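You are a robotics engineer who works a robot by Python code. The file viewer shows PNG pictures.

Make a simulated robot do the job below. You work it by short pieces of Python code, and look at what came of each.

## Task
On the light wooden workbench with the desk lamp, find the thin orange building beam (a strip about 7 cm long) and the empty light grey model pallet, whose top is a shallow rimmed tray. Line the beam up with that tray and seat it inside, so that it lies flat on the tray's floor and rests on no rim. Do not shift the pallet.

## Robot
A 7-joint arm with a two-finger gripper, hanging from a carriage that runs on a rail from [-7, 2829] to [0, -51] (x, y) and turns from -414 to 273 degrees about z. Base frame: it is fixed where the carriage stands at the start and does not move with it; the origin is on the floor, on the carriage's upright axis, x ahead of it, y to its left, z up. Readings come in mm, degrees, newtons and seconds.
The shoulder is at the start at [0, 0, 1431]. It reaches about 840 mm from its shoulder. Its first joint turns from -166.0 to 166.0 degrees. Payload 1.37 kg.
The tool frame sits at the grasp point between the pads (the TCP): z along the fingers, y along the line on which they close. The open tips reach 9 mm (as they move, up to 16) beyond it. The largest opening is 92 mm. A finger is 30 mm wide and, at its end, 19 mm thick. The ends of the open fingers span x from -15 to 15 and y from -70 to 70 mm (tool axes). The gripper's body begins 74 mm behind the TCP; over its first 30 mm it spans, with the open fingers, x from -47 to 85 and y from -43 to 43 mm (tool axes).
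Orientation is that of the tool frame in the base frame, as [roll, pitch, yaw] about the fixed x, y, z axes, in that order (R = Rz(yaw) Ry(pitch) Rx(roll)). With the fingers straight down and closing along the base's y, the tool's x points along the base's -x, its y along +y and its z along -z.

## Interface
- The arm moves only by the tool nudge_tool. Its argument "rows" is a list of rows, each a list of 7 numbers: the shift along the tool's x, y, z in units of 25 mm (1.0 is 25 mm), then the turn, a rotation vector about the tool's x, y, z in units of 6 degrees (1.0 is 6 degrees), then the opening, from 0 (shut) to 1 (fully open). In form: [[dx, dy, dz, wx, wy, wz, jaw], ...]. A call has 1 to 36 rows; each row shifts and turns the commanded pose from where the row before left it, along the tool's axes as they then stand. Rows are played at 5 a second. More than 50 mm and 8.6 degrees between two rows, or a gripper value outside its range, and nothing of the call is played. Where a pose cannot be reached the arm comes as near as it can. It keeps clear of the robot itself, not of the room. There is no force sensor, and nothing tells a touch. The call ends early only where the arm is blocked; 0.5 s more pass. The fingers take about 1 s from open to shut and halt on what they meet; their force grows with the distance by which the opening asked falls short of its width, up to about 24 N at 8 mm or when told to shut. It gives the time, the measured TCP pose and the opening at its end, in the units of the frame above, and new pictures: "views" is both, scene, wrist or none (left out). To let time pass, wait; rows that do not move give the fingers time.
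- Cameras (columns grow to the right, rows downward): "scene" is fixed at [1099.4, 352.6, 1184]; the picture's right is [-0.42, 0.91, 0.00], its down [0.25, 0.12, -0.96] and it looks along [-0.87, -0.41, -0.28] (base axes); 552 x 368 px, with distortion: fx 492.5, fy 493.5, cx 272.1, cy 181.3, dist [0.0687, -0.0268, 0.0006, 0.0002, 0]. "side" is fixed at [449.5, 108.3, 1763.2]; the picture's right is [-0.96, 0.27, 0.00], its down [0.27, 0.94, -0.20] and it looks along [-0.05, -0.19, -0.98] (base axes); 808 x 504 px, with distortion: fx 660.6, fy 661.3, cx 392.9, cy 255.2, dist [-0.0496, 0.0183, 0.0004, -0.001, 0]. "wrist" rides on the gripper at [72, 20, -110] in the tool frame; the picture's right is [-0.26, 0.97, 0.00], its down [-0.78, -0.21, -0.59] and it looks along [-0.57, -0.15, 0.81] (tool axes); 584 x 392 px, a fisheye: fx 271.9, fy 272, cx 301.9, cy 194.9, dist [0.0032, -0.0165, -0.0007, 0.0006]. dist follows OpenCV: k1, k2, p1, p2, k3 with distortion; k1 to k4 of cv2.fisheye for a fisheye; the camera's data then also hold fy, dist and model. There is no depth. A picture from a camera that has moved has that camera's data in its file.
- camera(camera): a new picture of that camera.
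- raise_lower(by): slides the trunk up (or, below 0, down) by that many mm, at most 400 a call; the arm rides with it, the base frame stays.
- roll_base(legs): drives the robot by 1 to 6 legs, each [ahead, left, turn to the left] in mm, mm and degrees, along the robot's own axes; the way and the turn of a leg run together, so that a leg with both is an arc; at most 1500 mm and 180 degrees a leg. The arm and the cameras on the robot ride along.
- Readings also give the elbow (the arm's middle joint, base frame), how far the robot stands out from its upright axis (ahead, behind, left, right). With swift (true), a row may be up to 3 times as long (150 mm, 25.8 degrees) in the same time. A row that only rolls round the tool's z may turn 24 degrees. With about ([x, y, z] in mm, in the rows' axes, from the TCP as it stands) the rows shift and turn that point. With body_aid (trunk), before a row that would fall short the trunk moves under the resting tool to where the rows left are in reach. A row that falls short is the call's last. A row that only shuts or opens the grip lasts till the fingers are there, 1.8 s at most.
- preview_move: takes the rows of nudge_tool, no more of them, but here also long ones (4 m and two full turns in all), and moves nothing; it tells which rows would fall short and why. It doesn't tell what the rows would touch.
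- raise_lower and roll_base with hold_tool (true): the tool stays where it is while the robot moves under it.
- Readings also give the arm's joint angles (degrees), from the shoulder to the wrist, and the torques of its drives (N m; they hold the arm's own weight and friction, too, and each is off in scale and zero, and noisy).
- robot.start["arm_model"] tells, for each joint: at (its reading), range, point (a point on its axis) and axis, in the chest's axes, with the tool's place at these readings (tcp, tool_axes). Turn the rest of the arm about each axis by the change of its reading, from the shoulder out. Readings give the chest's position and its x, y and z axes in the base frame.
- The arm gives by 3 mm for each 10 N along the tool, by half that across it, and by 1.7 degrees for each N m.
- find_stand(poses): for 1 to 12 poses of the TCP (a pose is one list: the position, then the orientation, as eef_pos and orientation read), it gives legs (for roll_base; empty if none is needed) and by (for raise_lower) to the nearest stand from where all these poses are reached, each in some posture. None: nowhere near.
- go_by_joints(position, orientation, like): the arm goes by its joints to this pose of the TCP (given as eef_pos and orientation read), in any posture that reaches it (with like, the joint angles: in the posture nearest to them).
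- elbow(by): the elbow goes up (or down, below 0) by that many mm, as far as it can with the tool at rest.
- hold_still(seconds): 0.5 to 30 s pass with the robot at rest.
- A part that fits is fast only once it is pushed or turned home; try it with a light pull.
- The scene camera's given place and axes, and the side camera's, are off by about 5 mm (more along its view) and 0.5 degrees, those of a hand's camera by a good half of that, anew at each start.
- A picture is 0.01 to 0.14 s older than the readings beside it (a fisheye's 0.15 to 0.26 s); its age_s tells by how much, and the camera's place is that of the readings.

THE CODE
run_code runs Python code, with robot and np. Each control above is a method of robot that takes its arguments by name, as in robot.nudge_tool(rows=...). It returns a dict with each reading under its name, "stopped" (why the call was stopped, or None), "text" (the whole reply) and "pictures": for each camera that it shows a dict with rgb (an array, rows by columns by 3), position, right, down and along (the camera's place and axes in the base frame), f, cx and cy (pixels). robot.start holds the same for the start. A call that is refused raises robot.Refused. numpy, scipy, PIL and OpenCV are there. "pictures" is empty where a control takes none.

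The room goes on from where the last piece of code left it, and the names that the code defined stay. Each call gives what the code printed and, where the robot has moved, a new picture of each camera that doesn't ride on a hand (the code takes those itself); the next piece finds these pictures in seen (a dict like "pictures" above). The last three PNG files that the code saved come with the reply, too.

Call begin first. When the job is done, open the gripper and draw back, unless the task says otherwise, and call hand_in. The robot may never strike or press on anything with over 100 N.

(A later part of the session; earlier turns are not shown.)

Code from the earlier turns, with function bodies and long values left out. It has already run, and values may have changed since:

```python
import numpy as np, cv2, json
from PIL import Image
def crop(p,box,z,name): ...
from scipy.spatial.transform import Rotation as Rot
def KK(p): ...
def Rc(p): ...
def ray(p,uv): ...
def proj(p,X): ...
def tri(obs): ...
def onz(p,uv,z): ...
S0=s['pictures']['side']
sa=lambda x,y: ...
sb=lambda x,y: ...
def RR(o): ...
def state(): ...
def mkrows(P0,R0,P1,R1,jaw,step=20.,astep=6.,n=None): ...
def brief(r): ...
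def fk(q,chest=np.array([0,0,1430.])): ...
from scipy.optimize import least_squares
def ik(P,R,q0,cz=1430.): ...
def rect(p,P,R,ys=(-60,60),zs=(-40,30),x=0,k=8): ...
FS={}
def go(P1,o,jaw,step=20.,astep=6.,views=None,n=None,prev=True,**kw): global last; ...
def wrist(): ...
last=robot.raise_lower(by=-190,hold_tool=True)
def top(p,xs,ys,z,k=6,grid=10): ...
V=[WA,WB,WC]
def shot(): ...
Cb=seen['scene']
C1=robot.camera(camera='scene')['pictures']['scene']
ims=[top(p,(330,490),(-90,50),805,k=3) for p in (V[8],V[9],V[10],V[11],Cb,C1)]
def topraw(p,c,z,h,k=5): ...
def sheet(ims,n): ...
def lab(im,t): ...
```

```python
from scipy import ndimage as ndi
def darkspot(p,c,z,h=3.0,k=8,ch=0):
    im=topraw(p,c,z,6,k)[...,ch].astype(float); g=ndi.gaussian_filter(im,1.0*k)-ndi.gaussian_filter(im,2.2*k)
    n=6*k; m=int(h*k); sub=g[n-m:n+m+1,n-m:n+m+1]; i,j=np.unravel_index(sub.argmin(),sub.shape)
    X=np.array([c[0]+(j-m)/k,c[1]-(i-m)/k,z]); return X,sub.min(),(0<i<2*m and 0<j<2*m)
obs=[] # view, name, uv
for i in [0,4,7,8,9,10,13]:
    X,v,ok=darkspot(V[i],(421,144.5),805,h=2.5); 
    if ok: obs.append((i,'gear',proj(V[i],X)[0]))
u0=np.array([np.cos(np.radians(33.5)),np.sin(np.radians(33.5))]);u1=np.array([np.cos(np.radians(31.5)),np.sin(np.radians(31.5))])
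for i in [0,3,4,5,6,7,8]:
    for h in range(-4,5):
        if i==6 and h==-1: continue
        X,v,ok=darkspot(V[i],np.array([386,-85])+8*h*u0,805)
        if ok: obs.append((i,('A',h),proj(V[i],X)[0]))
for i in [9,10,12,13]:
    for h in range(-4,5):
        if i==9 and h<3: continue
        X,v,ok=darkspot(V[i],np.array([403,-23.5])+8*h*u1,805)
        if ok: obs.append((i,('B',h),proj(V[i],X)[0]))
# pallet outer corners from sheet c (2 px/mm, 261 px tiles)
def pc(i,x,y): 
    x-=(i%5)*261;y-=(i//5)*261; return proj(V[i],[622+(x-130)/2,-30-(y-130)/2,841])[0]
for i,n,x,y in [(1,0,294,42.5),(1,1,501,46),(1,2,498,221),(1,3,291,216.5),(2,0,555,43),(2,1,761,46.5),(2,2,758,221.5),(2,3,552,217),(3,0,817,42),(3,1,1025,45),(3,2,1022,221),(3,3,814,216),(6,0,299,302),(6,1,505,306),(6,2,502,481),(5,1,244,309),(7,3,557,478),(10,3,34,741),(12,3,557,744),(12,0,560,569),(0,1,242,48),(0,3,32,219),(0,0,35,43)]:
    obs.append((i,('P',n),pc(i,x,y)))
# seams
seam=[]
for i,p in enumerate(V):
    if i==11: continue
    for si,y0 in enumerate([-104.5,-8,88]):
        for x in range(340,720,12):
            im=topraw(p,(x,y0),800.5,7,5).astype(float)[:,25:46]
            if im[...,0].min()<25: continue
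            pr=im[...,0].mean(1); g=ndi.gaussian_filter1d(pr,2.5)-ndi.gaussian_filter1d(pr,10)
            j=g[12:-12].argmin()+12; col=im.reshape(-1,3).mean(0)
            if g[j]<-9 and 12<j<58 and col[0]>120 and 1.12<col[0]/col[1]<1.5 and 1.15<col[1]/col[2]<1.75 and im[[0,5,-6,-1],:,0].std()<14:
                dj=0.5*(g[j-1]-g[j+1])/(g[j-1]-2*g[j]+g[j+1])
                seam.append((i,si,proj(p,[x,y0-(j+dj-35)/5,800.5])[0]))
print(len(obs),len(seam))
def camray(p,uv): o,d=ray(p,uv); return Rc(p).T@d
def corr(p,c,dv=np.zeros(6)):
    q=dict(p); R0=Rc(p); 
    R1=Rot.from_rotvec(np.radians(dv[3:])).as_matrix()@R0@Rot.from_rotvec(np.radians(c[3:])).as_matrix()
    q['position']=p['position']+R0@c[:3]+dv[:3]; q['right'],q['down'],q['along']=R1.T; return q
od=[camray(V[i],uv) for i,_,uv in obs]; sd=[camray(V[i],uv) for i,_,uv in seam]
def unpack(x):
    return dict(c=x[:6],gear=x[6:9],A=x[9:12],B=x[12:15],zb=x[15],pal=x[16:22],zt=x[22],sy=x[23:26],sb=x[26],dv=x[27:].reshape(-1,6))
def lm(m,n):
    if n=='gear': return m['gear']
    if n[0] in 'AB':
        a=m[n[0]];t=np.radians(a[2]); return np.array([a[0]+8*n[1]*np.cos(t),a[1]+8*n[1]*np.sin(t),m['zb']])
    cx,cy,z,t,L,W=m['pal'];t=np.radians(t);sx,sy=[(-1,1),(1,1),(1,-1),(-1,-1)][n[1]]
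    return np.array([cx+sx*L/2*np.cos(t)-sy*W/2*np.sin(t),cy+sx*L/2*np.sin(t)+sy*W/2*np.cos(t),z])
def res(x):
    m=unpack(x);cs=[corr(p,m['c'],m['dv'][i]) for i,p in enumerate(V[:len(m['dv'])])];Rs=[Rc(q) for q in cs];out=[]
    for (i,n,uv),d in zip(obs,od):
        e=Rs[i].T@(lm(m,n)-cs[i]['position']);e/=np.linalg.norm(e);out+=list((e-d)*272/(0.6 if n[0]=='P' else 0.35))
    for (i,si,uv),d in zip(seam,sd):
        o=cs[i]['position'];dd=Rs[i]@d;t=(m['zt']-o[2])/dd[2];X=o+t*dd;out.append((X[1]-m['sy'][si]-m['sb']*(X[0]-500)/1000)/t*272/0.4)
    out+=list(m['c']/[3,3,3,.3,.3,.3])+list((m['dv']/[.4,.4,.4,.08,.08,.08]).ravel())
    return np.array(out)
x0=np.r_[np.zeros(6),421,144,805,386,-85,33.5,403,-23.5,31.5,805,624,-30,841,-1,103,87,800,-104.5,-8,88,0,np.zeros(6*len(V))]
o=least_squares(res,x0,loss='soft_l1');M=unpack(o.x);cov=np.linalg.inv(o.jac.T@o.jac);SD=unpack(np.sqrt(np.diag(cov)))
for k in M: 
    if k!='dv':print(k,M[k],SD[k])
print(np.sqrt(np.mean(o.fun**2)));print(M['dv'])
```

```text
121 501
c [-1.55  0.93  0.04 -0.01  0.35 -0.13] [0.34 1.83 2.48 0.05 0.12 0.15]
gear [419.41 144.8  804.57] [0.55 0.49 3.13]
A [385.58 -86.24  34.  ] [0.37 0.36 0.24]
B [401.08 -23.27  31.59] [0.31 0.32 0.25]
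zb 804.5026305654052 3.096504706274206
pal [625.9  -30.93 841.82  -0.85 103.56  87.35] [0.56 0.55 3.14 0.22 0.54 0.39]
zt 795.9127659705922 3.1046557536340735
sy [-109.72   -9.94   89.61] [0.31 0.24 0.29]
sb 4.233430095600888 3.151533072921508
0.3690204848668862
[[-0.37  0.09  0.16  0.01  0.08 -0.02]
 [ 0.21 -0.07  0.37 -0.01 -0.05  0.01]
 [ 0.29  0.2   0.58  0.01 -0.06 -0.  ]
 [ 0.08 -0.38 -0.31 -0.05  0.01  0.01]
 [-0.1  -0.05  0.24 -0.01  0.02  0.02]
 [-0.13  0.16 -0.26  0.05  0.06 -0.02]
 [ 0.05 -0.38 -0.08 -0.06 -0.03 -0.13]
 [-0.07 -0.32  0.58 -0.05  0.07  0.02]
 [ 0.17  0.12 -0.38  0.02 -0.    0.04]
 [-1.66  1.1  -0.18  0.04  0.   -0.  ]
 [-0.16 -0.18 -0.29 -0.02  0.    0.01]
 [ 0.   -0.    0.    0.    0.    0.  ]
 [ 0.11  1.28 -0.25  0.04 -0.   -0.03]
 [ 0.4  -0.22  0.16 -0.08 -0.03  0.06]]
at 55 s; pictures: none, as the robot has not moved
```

```python
VC=[corr(p,M['c'],M['dv'][i]) for i,p in enumerate(V)]
def beamview(p,c,ang,z,k=10,L=45,W=16):
    t=np.radians(ang);R=Rot.from_matrix(np.array([[0,np.cos(t),np.sin(t)],[0,np.sin(t),-np.cos(t)],[-1,0,0]]))
    return rect(p,np.array([c[0],c[1],z]),R,ys=(-L,L),zs=(-W,W),x=0,k=k)
ims=[beamview(VC[12],M['B'],M['B'][2],M['zb'],k=12),beamview(VC[13],M['B'],M['B'][2],M['zb'],k=12),beamview(VC[4],M['A'],M['A'][2],M['zb'],k=12)]
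Image.fromarray(np.vstack(ims)).save('a.png')
for i,a in [(12,'B'),(13,'B'),(4,'A')]:
    t=np.radians(M[a][2]);d=VC[i]['position']-np.r_[M[a][:2],M['zb']];print(i,'along',d[0]*np.cos(t)+d[1]*np.sin(t),'perp',d[0]*np.sin(t)-d[1]*np.cos(t),'h',d[2])
# pallet's near face and far inner wall
t=np.radians(M['pal'][3]);Rp=Rot.from_matrix(np.array([[np.cos(t),np.sin(t),0],[np.sin(t),-np.cos(t),0],[0,0,-1]]))
Pp=M['pal'][:3]
ims=[rect(VC[i],Pp,Rp,ys=(-52,52),zs=(-8,55),x=-M['pal'][4]/2,k=6) for i in (3,4,12,2)]
Image.fromarray(sheet(ims,2)).save('b.png')
ims=[rect(VC[i],Pp,Rp,ys=(-52,52),zs=(-8,18),x=M['pal'][4]/2-7.6,k=10) for i in (1,2,3)]
Image.fromarray(sheet(ims,1)).save('c.png')
```

```text
12 along 105.51180997346256 perp -76.71348257835383 h 185.16674456194414
13 along 127.46985420722312 perp 1.2435889702890677 h 165.07947726918542
4 along -6.295582110895097 perp -129.6822006861984 h 264.4587202029121
at 55 s; pictures: a.png, b.png, c.png
```

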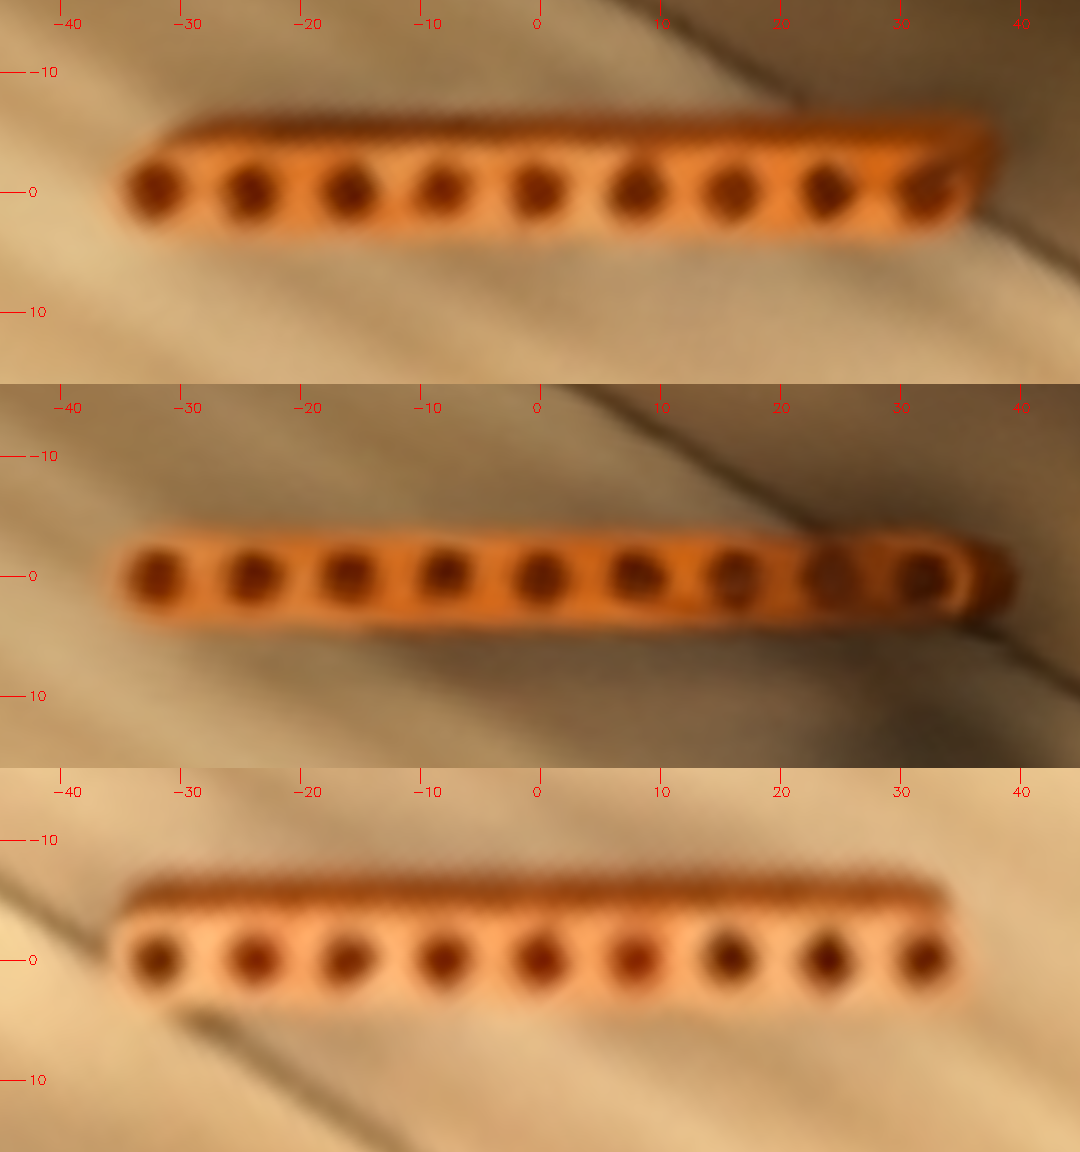

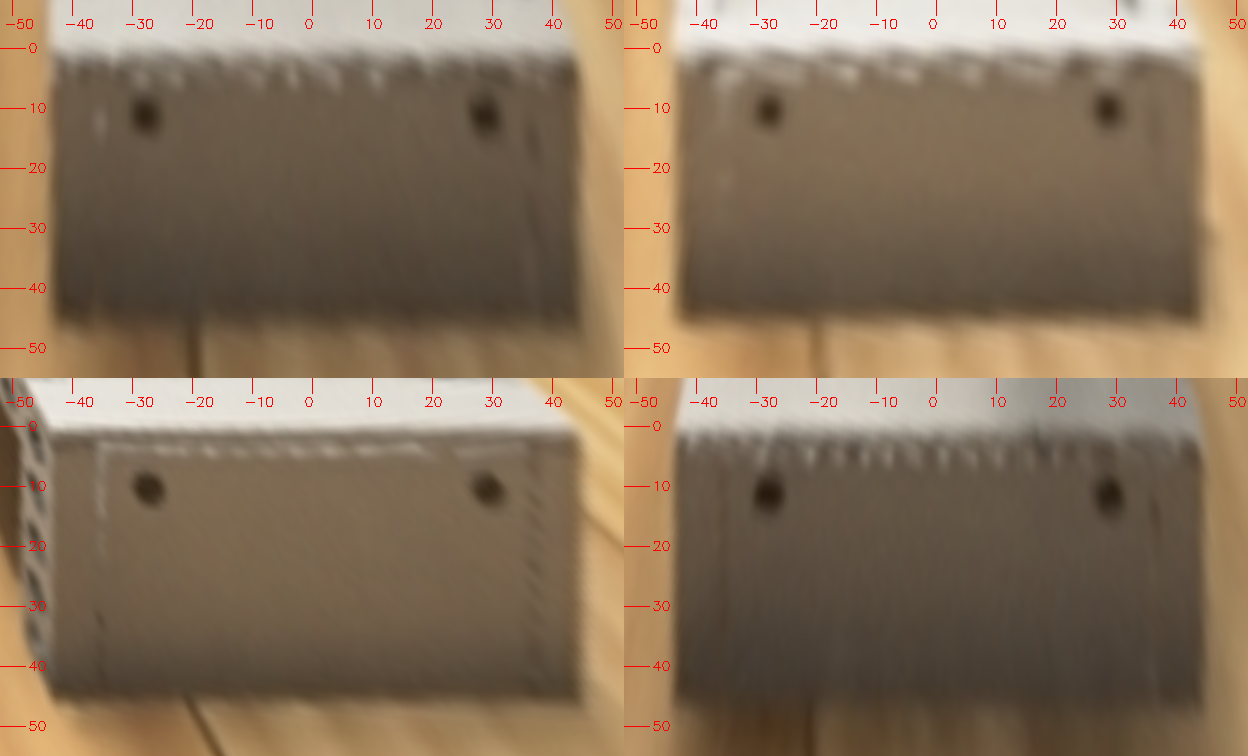

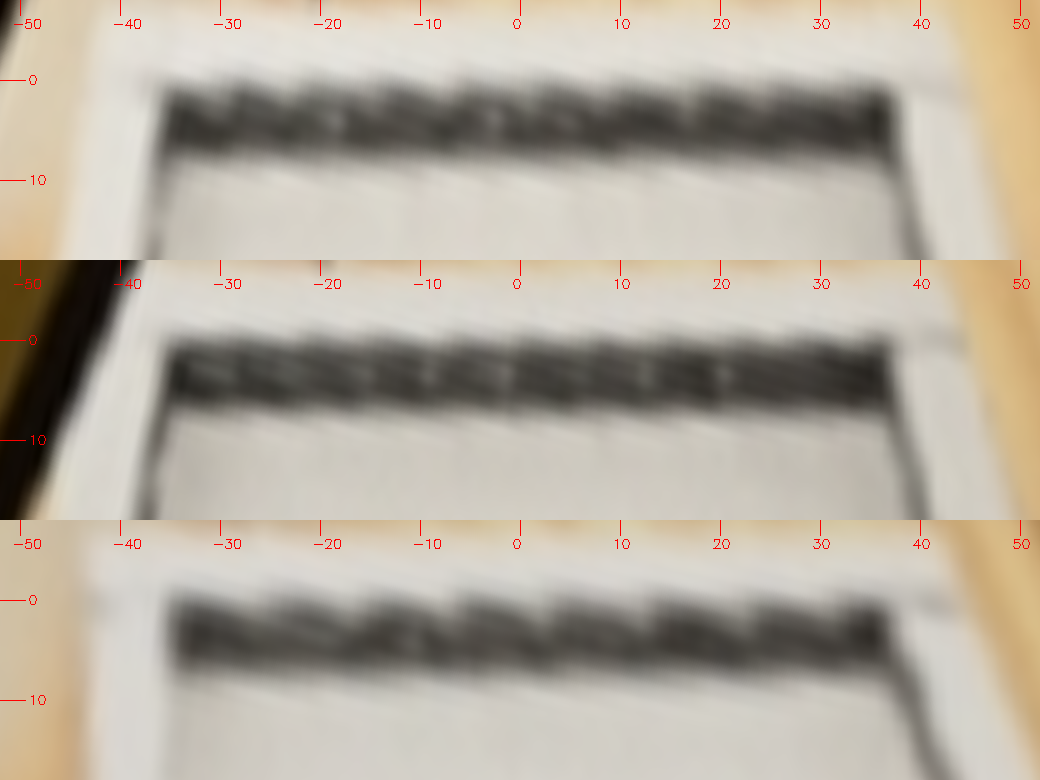

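```python
Rg=RR([180,0,31.6])
go([430,10,890],Rg,1.0)
def lean(ax,deg): return Rot.from_rotvec(np.radians(deg)*np.array(ax,float))*Rg
n0=len(V)
uu=np.array([u1[0],u1[1],0]); vv=np.array([-u1[1],u1[0],0])
if go([410,-10,880],lean(vv,-30),1.0): shot()
brief(last)
if go([410,20,890],Rot.from_rotvec(np.radians(-15)*vv)*lean(uu,-28),1.0): shot()
brief(last)
if go([440,0,900],lean(uu,20),1.0): shot()
brief(last)
go([440,0,880],Rg,1.0); shot()
Image.fromarray(sheet([p['rgb'] for p in V[n0:]],2)).save('a.png')
```

```text
at [429.0, 10.2, 890.2] [-179.9, 0.0, 31.8] w 92.0 err [-1.   0.2  0.2] stopped None
at [410.4, -12.0, 880.3] [179.9, -30.1, 31.6] w 92.0 err [ 0.4 -2.   0.3] stopped None
{'t': 57.6, 'eef_pos': [410.4, -12.0, 880.3], 'orientation': [179.9, -30.1, 31.6], 'gripper_width': 92.0, 'joint angles': [2.1, -31.2, 59.0, 78.7, 16.3, -81.1, 147.4], 'joint torques': [-0.42, 7.58, 12.33, 7.24, -0.65, 0.96, -0.18], 'elbow': [22.7, -1.0, 1043.6], 'chest position': [-1.0, 1.6, 1294.4], 'stopped': None}
at [412.4, 21.3, 888.8] [152.0, -14.9, 31.5] w 92.0 err [ 2.4  1.3 -1.2] stopped None
{'t': 60.0, 'eef_pos': [412.4, 21.3, 888.8], 'orientation': [152.0, -14.9, 31.5], 'gripper_width': 92.0, 'joint angles': [-24.9, -24.1, 51.7, 79.9, -26.2, -89.4, 173.3], 'joint torques': [-0.31, 7.58, 11.39, 6.9, -1.45, 0.64, -0.1], 'elbow': [34.5, 17.9, 998.8], 'chest position': [-0.1, 0.2, 1265.0], 'stopped': None}
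at [439.5, 1.3, 902.0] [-160.0, 0.3, 31.6] w 92.0 err [-0.5  1.3  2. ] stopped None
{'t': 62.8, 'eef_pos': [439.5, 1.3, 902.0], 'orientation': [-160.0, 0.3, 31.6], 'gripper_width': 92.0, 'joint angles': [0.6, 12.1, 47.4, 45.6, 18.5, -115.1, 154.4], 'joint torques': [-0.29, 13.71, 13.97, 6.64, -0.65, 0.17, -0.16], 'elbow': [183.5, -1.9, 1087.4], 'chest position': [0.7, -0.1, 1288.7], 'stopped': None}
at [438.7, -0.4, 879.8] [-180.0, -0.2, 31.6] w 92.0 err [-1.3 -0.4 -0.2] stopped None
at 65 s; pictures: scene, side, a.png
```

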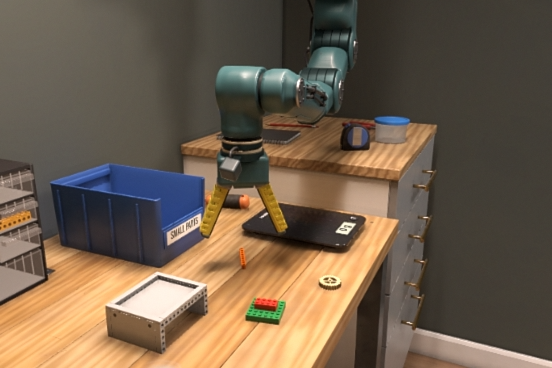

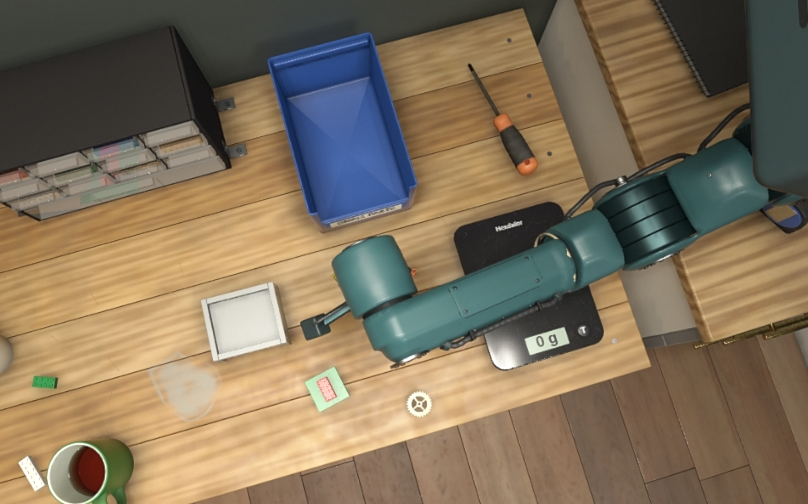

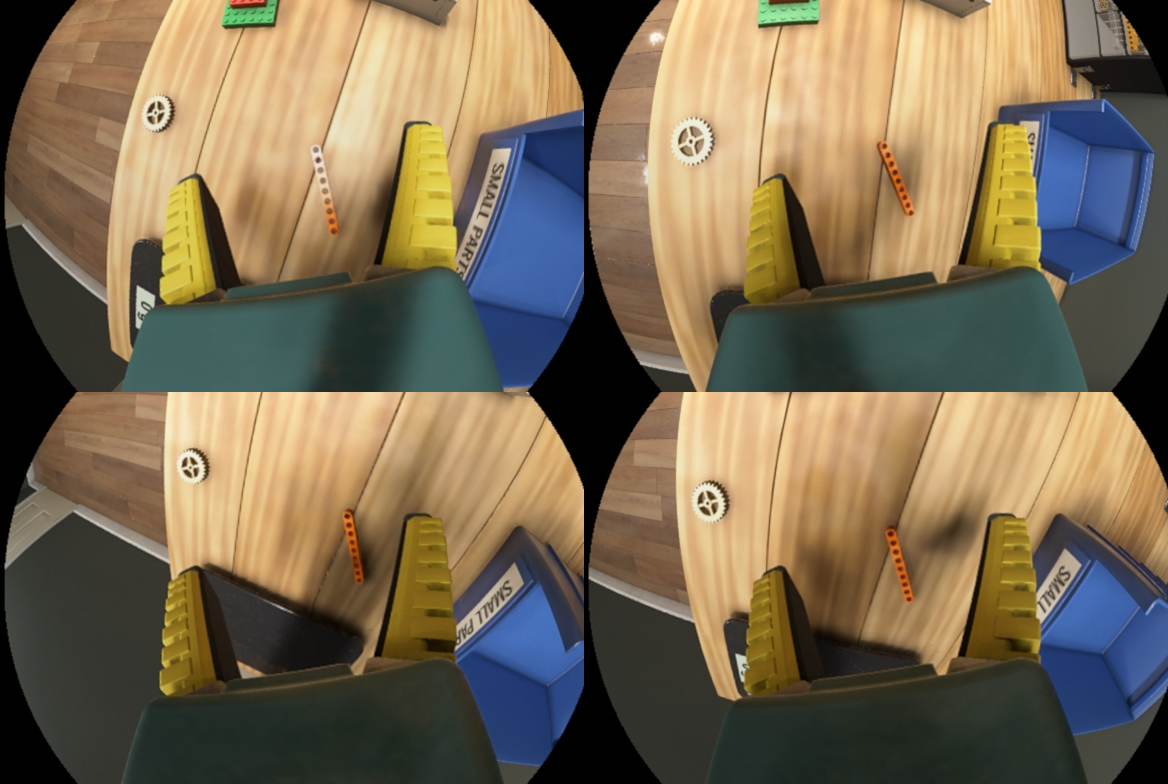

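```python
ub=np.array([np.cos(np.radians(M['B'][2])),np.sin(np.radians(M['B'][2]))])
for i in range(n0,len(V)):
    q=corr(V[i],M['c'])
    for h in range(-4,5):
        X,v,ok=darkspot(q,M['B'][:2]+8*h*ub,M['zb'])
        if ok: obs.append((i,('B',h),proj(q,X)[0]))
    X,v,ok=darkspot(q,M['gear'][:2],M['gear'][2],h=2.5)
    if ok: obs.append((i,'gear',proj(q,X)[0]))
seam=[]
for i,p0 in enumerate(V):
    if i==11: continue
    p=corr(p0,M['c'])
    for si,y0 in enumerate(M['sy']):
        for x in range(340,720,12):
            im=topraw(p,(x,y0),796,7,5).astype(float)[:,25:46]
            if im[...,0].min()<25: continue
            pr=im[...,0].mean(1); g=ndi.gaussian_filter1d(pr,2.5)-ndi.gaussian_filter1d(pr,10)
            j=g[12:-12].argmin()+12; col=im.reshape(-1,3).mean(0)
            if g[j]<-9 and 12<j<58 and col[0]>120 and 1.12<col[0]/col[1]<1.5 and 1.15<col[1]/col[2]<1.75 and im[[0,5,-6,-1],:,0].std()<14:
                dj=0.5*(g[j-1]-g[j+1])/(g[j-1]-2*g[j]+g[j+1])
                seam.append((i,si,proj(p,[x,y0-(j+dj-35)/5,796])[0]))
od=[camray(V[i],uv) for i,_,uv in obs]; sd=[camray(V[i],uv) for i,_,uv in seam]
x0=np.r_[o.x,np.zeros(6*(len(V)-n0))]
o=least_squares(res,x0,loss='soft_l1');M=unpack(o.x);cov=np.linalg.inv(o.jac.T@o.jac);SD=unpack(np.sqrt(np.diag(cov)))
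for k in M: 
    if k!='dv':print(k,M[k],SD[k])
print(np.sqrt(np.mean(o.fun**2)));print(M['dv'])
# finger tips seen by the corrected wrist camera, on the plane x=+13 of the tool
ims=[]
for j in [0,0.08,0.3,0.5]:
    q=corr(FS[j][1],M['c']); ims.append(rect(q,FS[j][2],FS[j][3],ys=(-45,45),zs=(-25,30),x=13,k=7))
Image.fromarray(sheet(ims,2)).save('a.png')
```

```text
c [-1.36  3.18 -2.72 -0.01  0.29 -0.08] [0.28 0.64 0.84 0.05 0.09 0.12]
gear [419.8  144.84 808.12] [0.45 0.45 1.12]
A [385.6  -86.22  33.92] [0.33 0.31 0.21]
B [401.32 -23.24  31.41] [0.28 0.26 0.18]
zb 808.0914864475988 0.9958655462755769
pal [626.06 -31.25 845.45  -0.94 103.54  87.36] [0.54 0.45 1.15 0.19 0.53 0.38]
zt 799.5205681738904 1.0197864341547793
sy [-109.89  -10.08   89.48] [0.27 0.21 0.25]
sb 2.5639791788986965 2.3848837597592003
0.419137151640538
[[-0.4   0.06  0.21  0.    0.08 -0.01]
 [ 0.17 -0.15  0.46 -0.02 -0.05 -0.  ]
 [ 0.26  0.08  0.65 -0.   -0.06 -0.01]
 [ 0.05 -0.43 -0.24 -0.06  0.01 -0.  ]
 [-0.18  0.02  0.36 -0.    0.02  0.01]
 [-0.13  0.23 -0.2   0.06  0.05 -0.02]
 [ 0.12 -0.28 -0.02 -0.05 -0.06 -0.14]
 [ 0.1  -0.26  0.84 -0.05  0.03  0.03]
 [ 0.38  0.16 -0.28  0.02 -0.02  0.04]
 [-1.34  1.16 -0.14  0.04 -0.02 -0.02]
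 [ 0.1  -0.12 -0.18 -0.02 -0.04  0.01]
 [-0.   -0.   -0.    0.    0.    0.  ]
 [ 0.36  1.49 -0.23  0.03 -0.02 -0.01]
 [ 0.77 -0.14  0.23 -0.08 -0.06  0.05]
 [-0.28 -0.08 -0.81 -0.03  0.04  0.03]
 [ 0.   -0.73 -0.48 -0.01 -0.01 -0.01]
 [-0.08  0.29 -0.25  0.11  0.05  0.04]
 [-0.95  0.04  0.76 -0.01  0.06 -0.02]]
at 65 s; pictures: a.png
```

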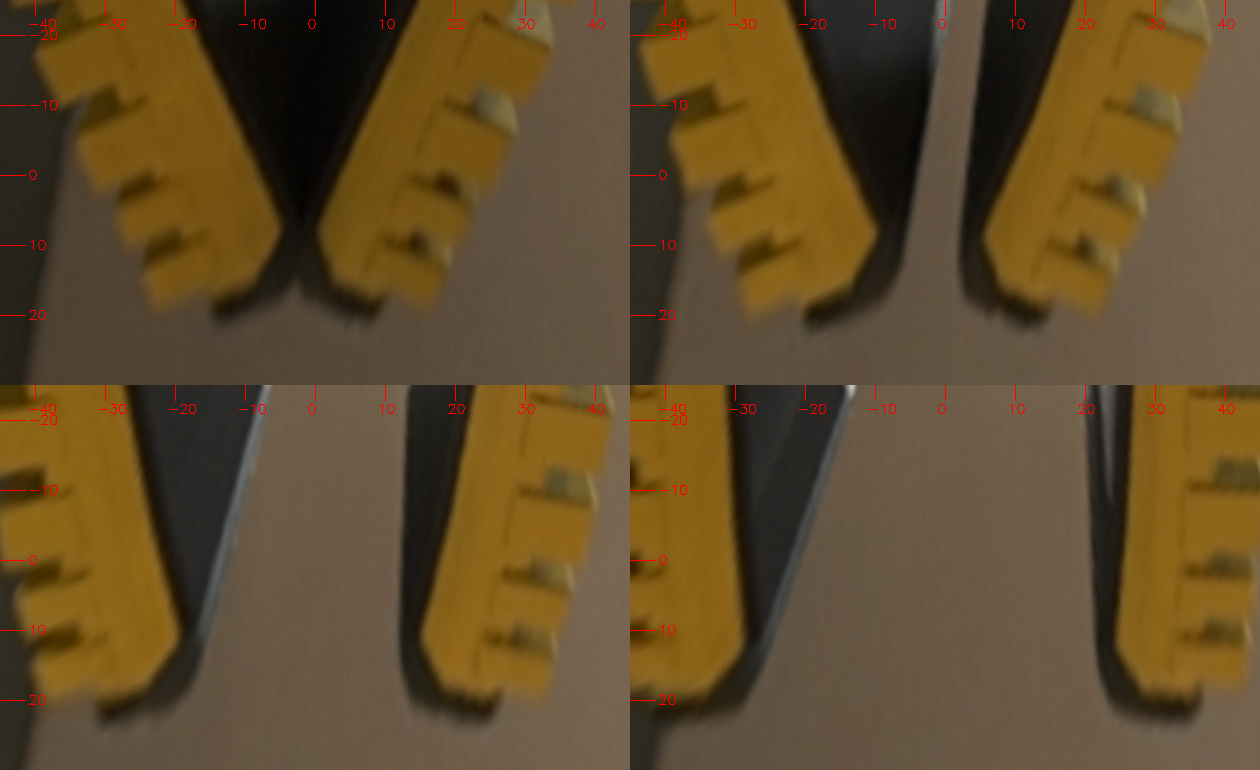

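```python
def rel(dP,jaw,rv=(0,0,0),step=5.,views=None,extra=0):
    global last
    P,R=state(); rows=mkrows(P,R,P+np.array(dP,float),Rot.from_rotvec(np.radians(rv))*R,jaw,step,4.)
    rows+=[[0,0,0,0,0,0,jaw]]*extra
    last=robot.nudge_tool(rows=rows)
    print('at',last['eef_pos'],last['orientation'],'w',last['gripper_width'],'tq',last['joint torques'],'stopped',last['stopped'])
def look():
    global last
    last=robot.hold_still(seconds=0.5); return corr(wrist(),M['c'])
def findbeam(q,c,ang,z,hs=range(-4,5)):
    u=np.array([np.cos(np.radians(ang)),np.sin(np.radians(ang))]);H=[];Xs=[]
    for h in hs:
        X,v,ok=darkspot(q,np.array(c[:2])+8*h*u,z)
        if ok and v<-4: H.append(h);Xs.append(X[:2])
    H=np.array(H);Xs=np.array(Xs);A=np.c_[np.ones(len(H)),H];co=np.linalg.lstsq(A,Xs,rcond=None)[0]
    return co[0],np.degrees(np.arctan2(co[1,1],co[1,0])),np.linalg.norm(co[1]),len(H),np.abs(A@co-Xs).max()
ub=np.array([np.cos(np.radians(31.4)),np.sin(np.radians(31.4))])
G=np.r_[M['B'][:2]+19*ub,0]; print(G)
go([G[0],G[1],835],[180,0,31.4],0.25,step=10)
q=look(); fb=findbeam(q,M['B'],31.4,808); print(fb); P,R=state(); print('beam in tool',R.inv().apply(np.r_[fb[0],808]-P)); brief(last)
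crop(q,(190,60,420,280),4,'a.png')
```

```text
[417.54 -13.34   0.  ]
at [419.1, -11.6, 834.9] [-179.9, -0.3, 31.6] w 24.4 err [ 1.56  1.74 -0.1 ] stopped None
(array([400.94, -22.95]), np.float64(31.533249355803292), np.float64(8.033392789876649), 9, np.float64(0.4250000000000078))
beam in tool [-21.64   0.14  26.99]
{'t': 67.1, 'eef_pos': [419.2, -11.6, 835.1], 'orientation': [-179.9, -0.3, 31.6], 'gripper_width': 24.4, 'joint angles': [-6.5, -4.1, 47.1, 55.3, 0.2, -98.1, 155.1], 'joint torques': [0.05, 11.65, 13.05, 6.93, -0.96, 0.27, -0.18], 'elbow': [120.4, 15.8, 1048.5], 'chest position': [0.2, -0.3, 1296.4], 'stopped': None}
at 67 s; pictures: scene, side, a.png
```

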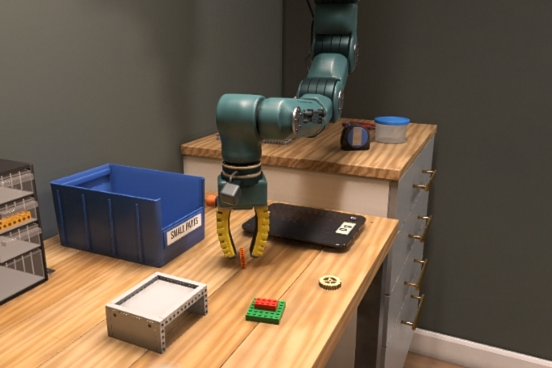

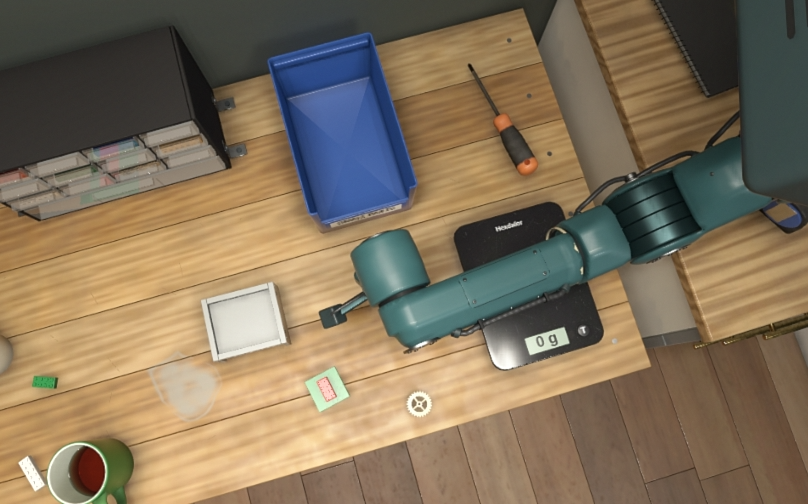

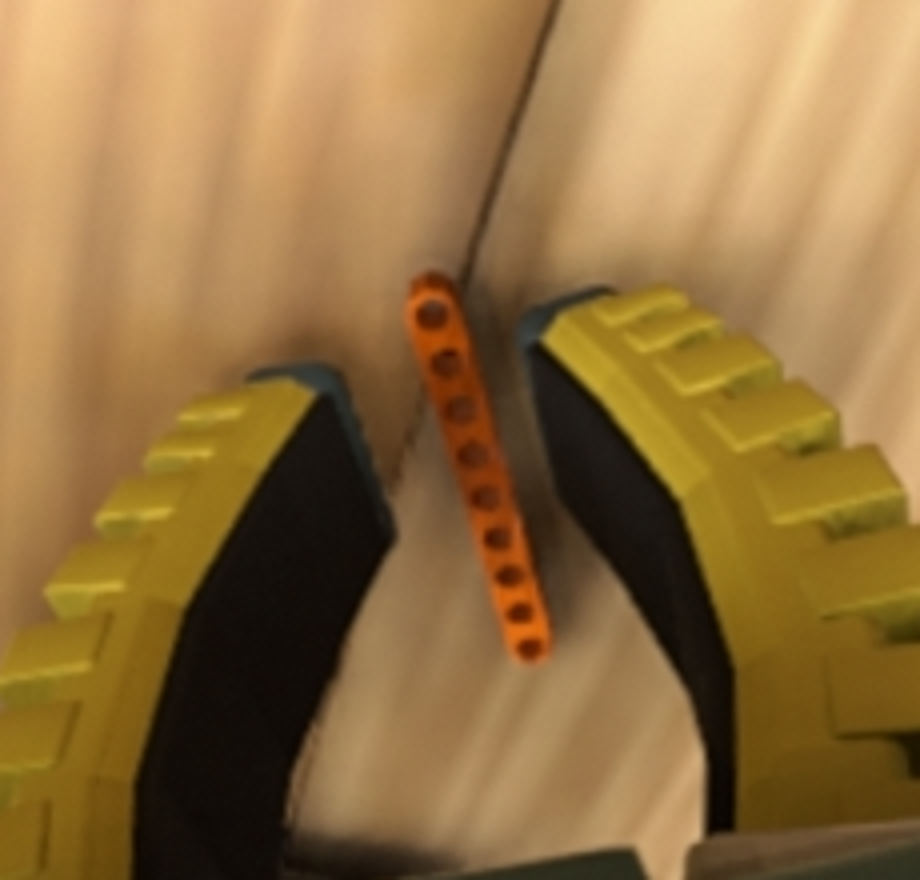

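```python
rel([-2.1+0.5,-1.3-0.85,-16],0.17,step=4)
Q=[]
def chk():
    q=look(); Q.append(q); P,R=state()
    try:
        fb=findbeam(q,M['B'],31.4,808); print('   P',P,'beam in tool',R.inv().apply(np.r_[fb[0],808]-P),fb[1:], last['joint torques'])
    except Exception as e: print(e)
    return q
chk()
for k in range(3):
    rel([0,0,-1.5],0.17); chk()
def zc(p,box,z): return np.array(Image.fromarray(p['rgb']).crop(box).resize(((box[2]-box[0])*z,(box[3]-box[1])*z),Image.BICUBIC))
Image.fromarray(sheet([zc(q,(240,110,380,250),4) for q in Q],2)).save('a.png')
crop(robot.camera(camera='scene')['pictures']['scene'],(205,225,285,285),10,'b.png')
```

```text
at [416.7, -16.0, 818.7] [-179.9, -0.2, 31.6] w 16.8 tq [0.13, 11.2, 12.99, 7.16, -1.0, 0.4, -0.17] stopped None
   P [416.9 -15.9 819. ] beam in tool [-16.07  -3.2   10.95] (np.float64(31.066521711427143), np.float64(8.083032857934718), 7, np.float64(0.6899271844660131)) [-0.04, 11.15, 13.18, 6.63, -0.97, 0.29, -0.18]
at [416.6, -17.2, 816.0] [-179.9, -0.3, 31.6] w 16.8 tq [-0.38, 12.16, 12.52, 6.43, -0.96, 0.37, -0.22] stopped None
   P [416.6 -17.2 815.8] beam in tool [-16.18  -3.15   7.72] (np.float64(31.339963776938777), np.float64(8.133926724477165), 9, np.float64(2.2562500000000227)) [-0.13, 11.38, 12.67, 6.69, -0.98, 0.32, -0.21]
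at [418.7, -15.3, 814.0] [-179.9, -0.2, 31.6] w 16.8 tq [0.08, 11.48, 12.66, 6.18, -0.92, 0.65, -0.17] stopped None
   P [418.7 -15.3 814. ] beam in tool [-18.71  -2.72   5.94] (np.float64(30.965177677962412), np.float64(7.8280874754693395), 8, np.float64(2.5504246284500027)) [-0.06, 11.15, 12.39, 6.14, -0.94, 0.54, -0.2]
at [418.7, -15.3, 813.8] [-179.9, -0.2, 31.6] w 17.3 tq [-0.19, 10.84, 11.33, 5.58, -0.83, 1.03, -0.19] stopped None
   P [418.7 -15.3 813.8] beam in tool [-18.69  -2.61   5.74] (np.float64(30.914494049568063), np.float64(7.820534958940234), 8, np.float64(2.4973460721867013)) [-0.07, 10.28, 11.65, 5.63, -0.8, 0.82, -0.15]
at 72 s; pictures: scene, side, a.png, b.png
```

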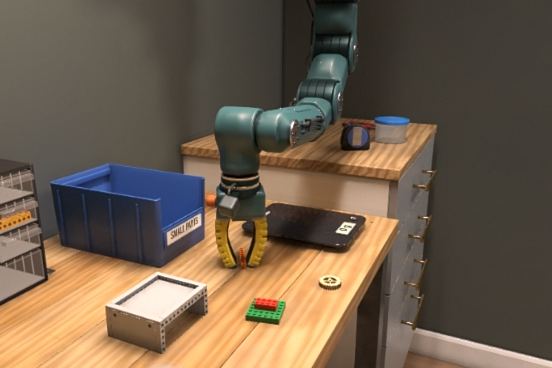

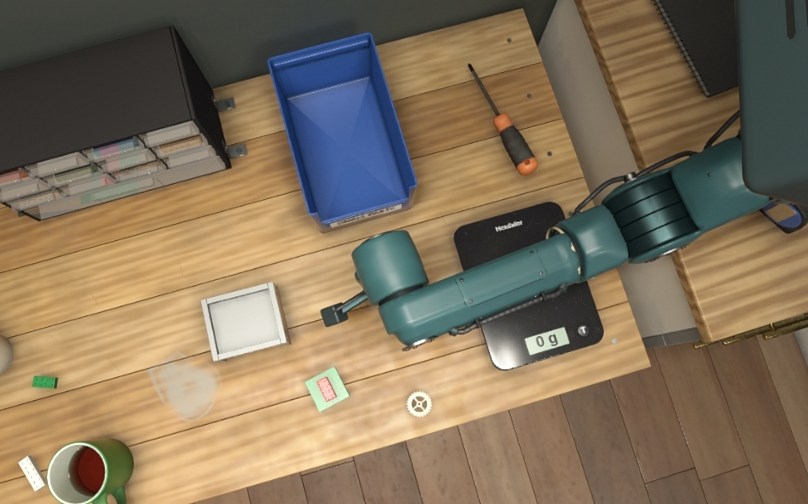

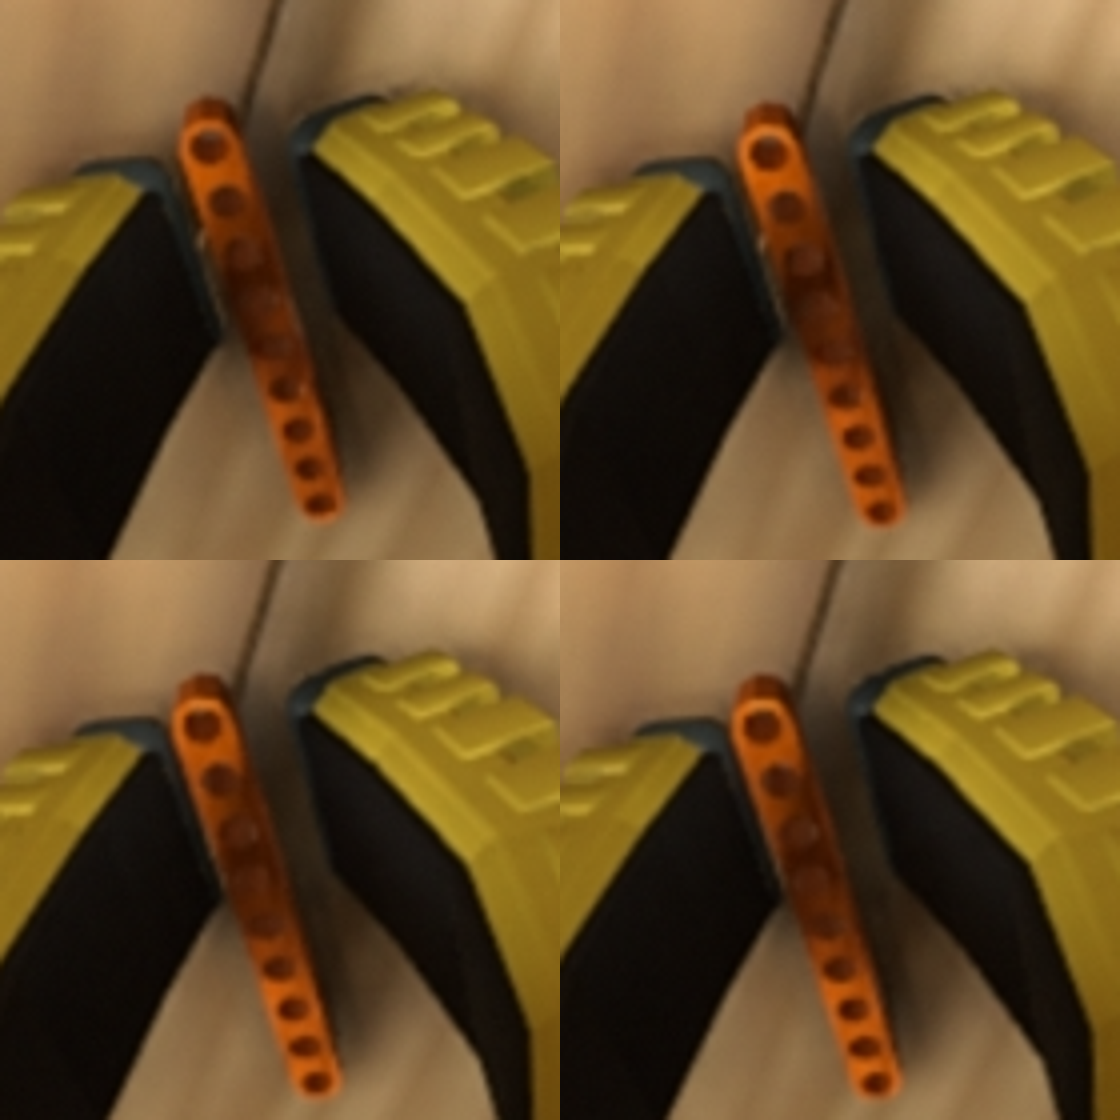

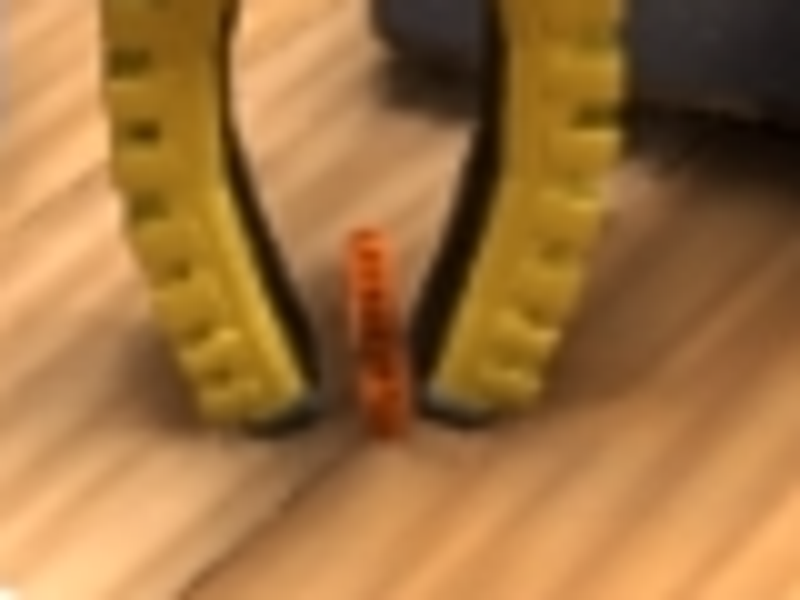

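```python
Q=[]
for j in [0.12,0.08,0.04,0.0]:
    last=robot.nudge_tool(rows=[[0,0,0,0,0,0,j]]*3); chk(); print(j,last['gripper_width'])
Image.fromarray(sheet([zc(q,(240,110,380,250),4) for q in Q],2)).save('a.png')
crop(robot.camera(camera='scene')['pictures']['scene'],(205,225,285,285),10,'b.png')
```

```text
P [418.  -15.9 814.7] beam in tool [-17.37  -1.5    6.64] (np.float64(29.948884356453245), np.float64(7.993779750448912), 8, np.float64(3.8412162162161394)) [-0.22, 10.69, 12.03, 6.11, -0.85, 0.64, -0.15]
0.12 11.5
   P [418.1 -15.9 814.5] beam in tool [-17.94  -1.98   6.44] (np.float64(32.07266321624363), np.float64(7.867596298955162), 8, np.float64(3.0636261261262803)) [-0.44, 11.0, 12.07, 5.93, -0.86, 0.49, -0.21]
0.08 8.7
   P [418.2 -15.9 814.5] beam in tool [-17.9   -1.74   6.44] (np.float64(37.406442296605), np.float64(7.904989368785853), 7, np.float64(2.5625)) [-0.27, 10.89, 11.52, 5.96, -0.76, 0.46, -0.21]
0.04 6.9
   P [418.4 -15.9 814.5] beam in tool [-18.18  -1.69   6.44] (np.float64(37.324469483367714), np.float64(7.725280632617653), 8, np.float64(2.1672932330824892)) [-0.18, 10.29, 11.64, 5.88, -0.8, 0.44, -0.17]
0.0 6.9
at 82 s; pictures: scene, side, a.png, b.png
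```

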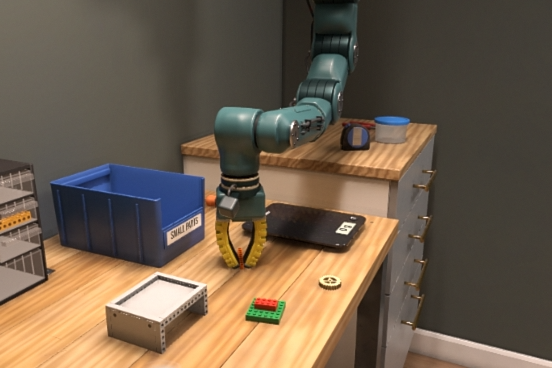

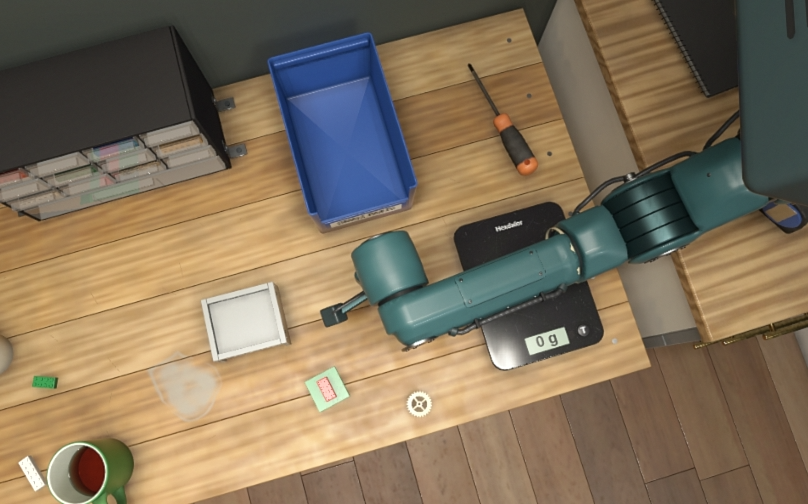

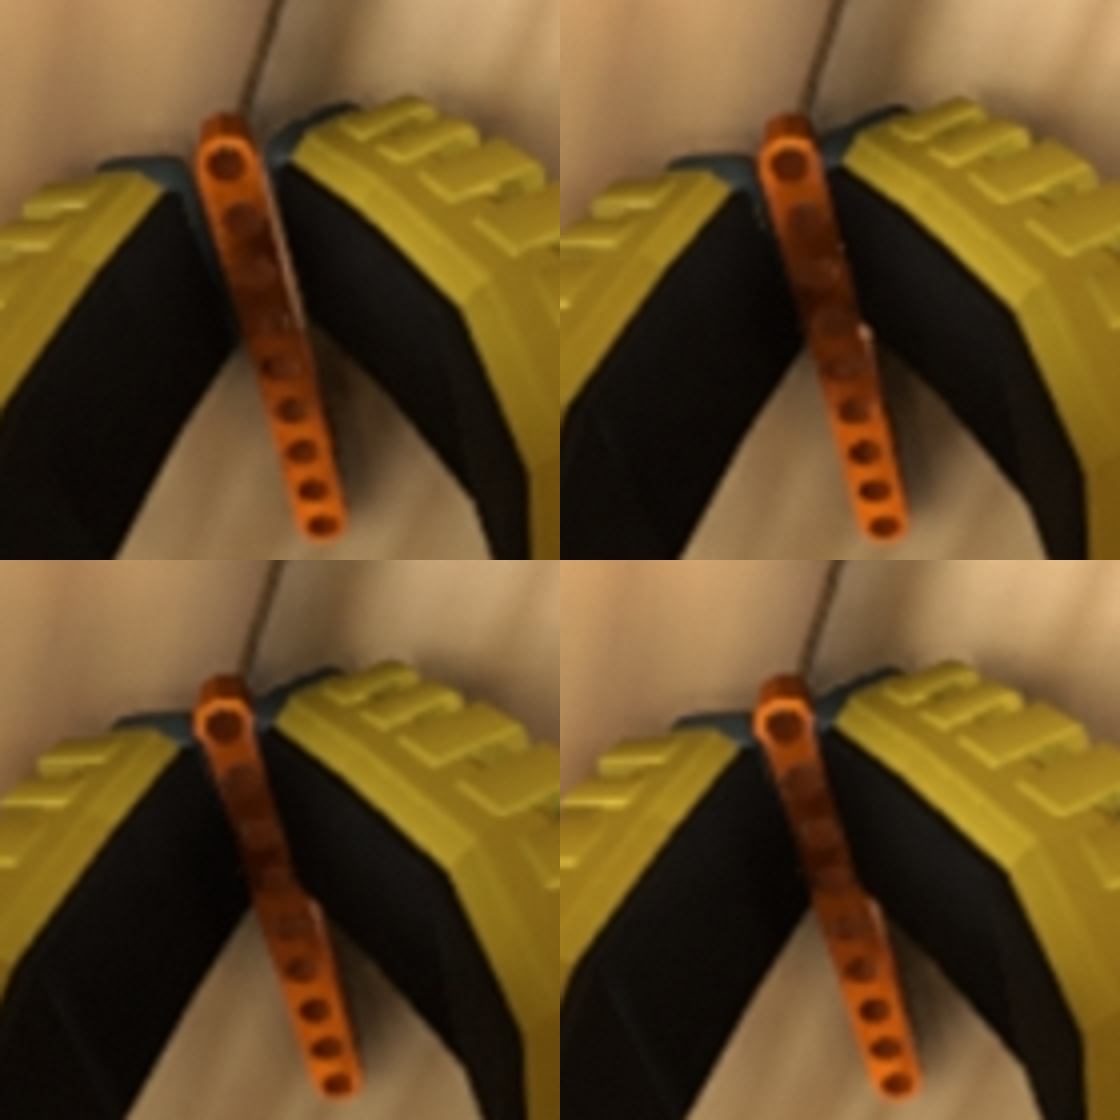

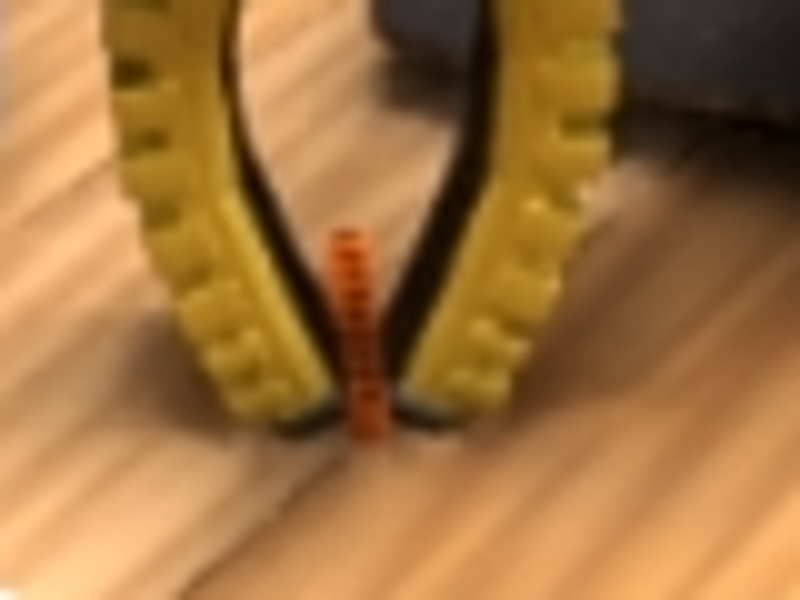

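```python
Q=[Q[-1]]
rel([0,0,6],0,step=2); Q.append(look())
rel([0,0,14],0,step=3); Q.append(look())
last=robot.hold_still(seconds=2); Q.append(look()); print(last['gripper_width'])
Image.fromarray(sheet([zc(q,(240,110,380,250),4) for q in Q],2)).save('a.png')
crop(robot.camera(camera='scene')['pictures']['scene'],(205,215,285,285),10,'b.png')
```

```text
at [417.0, -16.2, 817.5] [-179.9, -0.1, 31.6] w 5.5 tq [-0.3, 11.64, 12.69, 6.53, -0.99, 0.33, -0.14] stopped None
at [417.0, -14.1, 834.1] [-179.9, -0.2, 31.6] w 5.5 tq [-0.6, 11.73, 12.74, 6.15, -0.99, 0.24, -0.15] stopped None
5.5
at 88 s; pictures: scene, side, a.png, b.png
```

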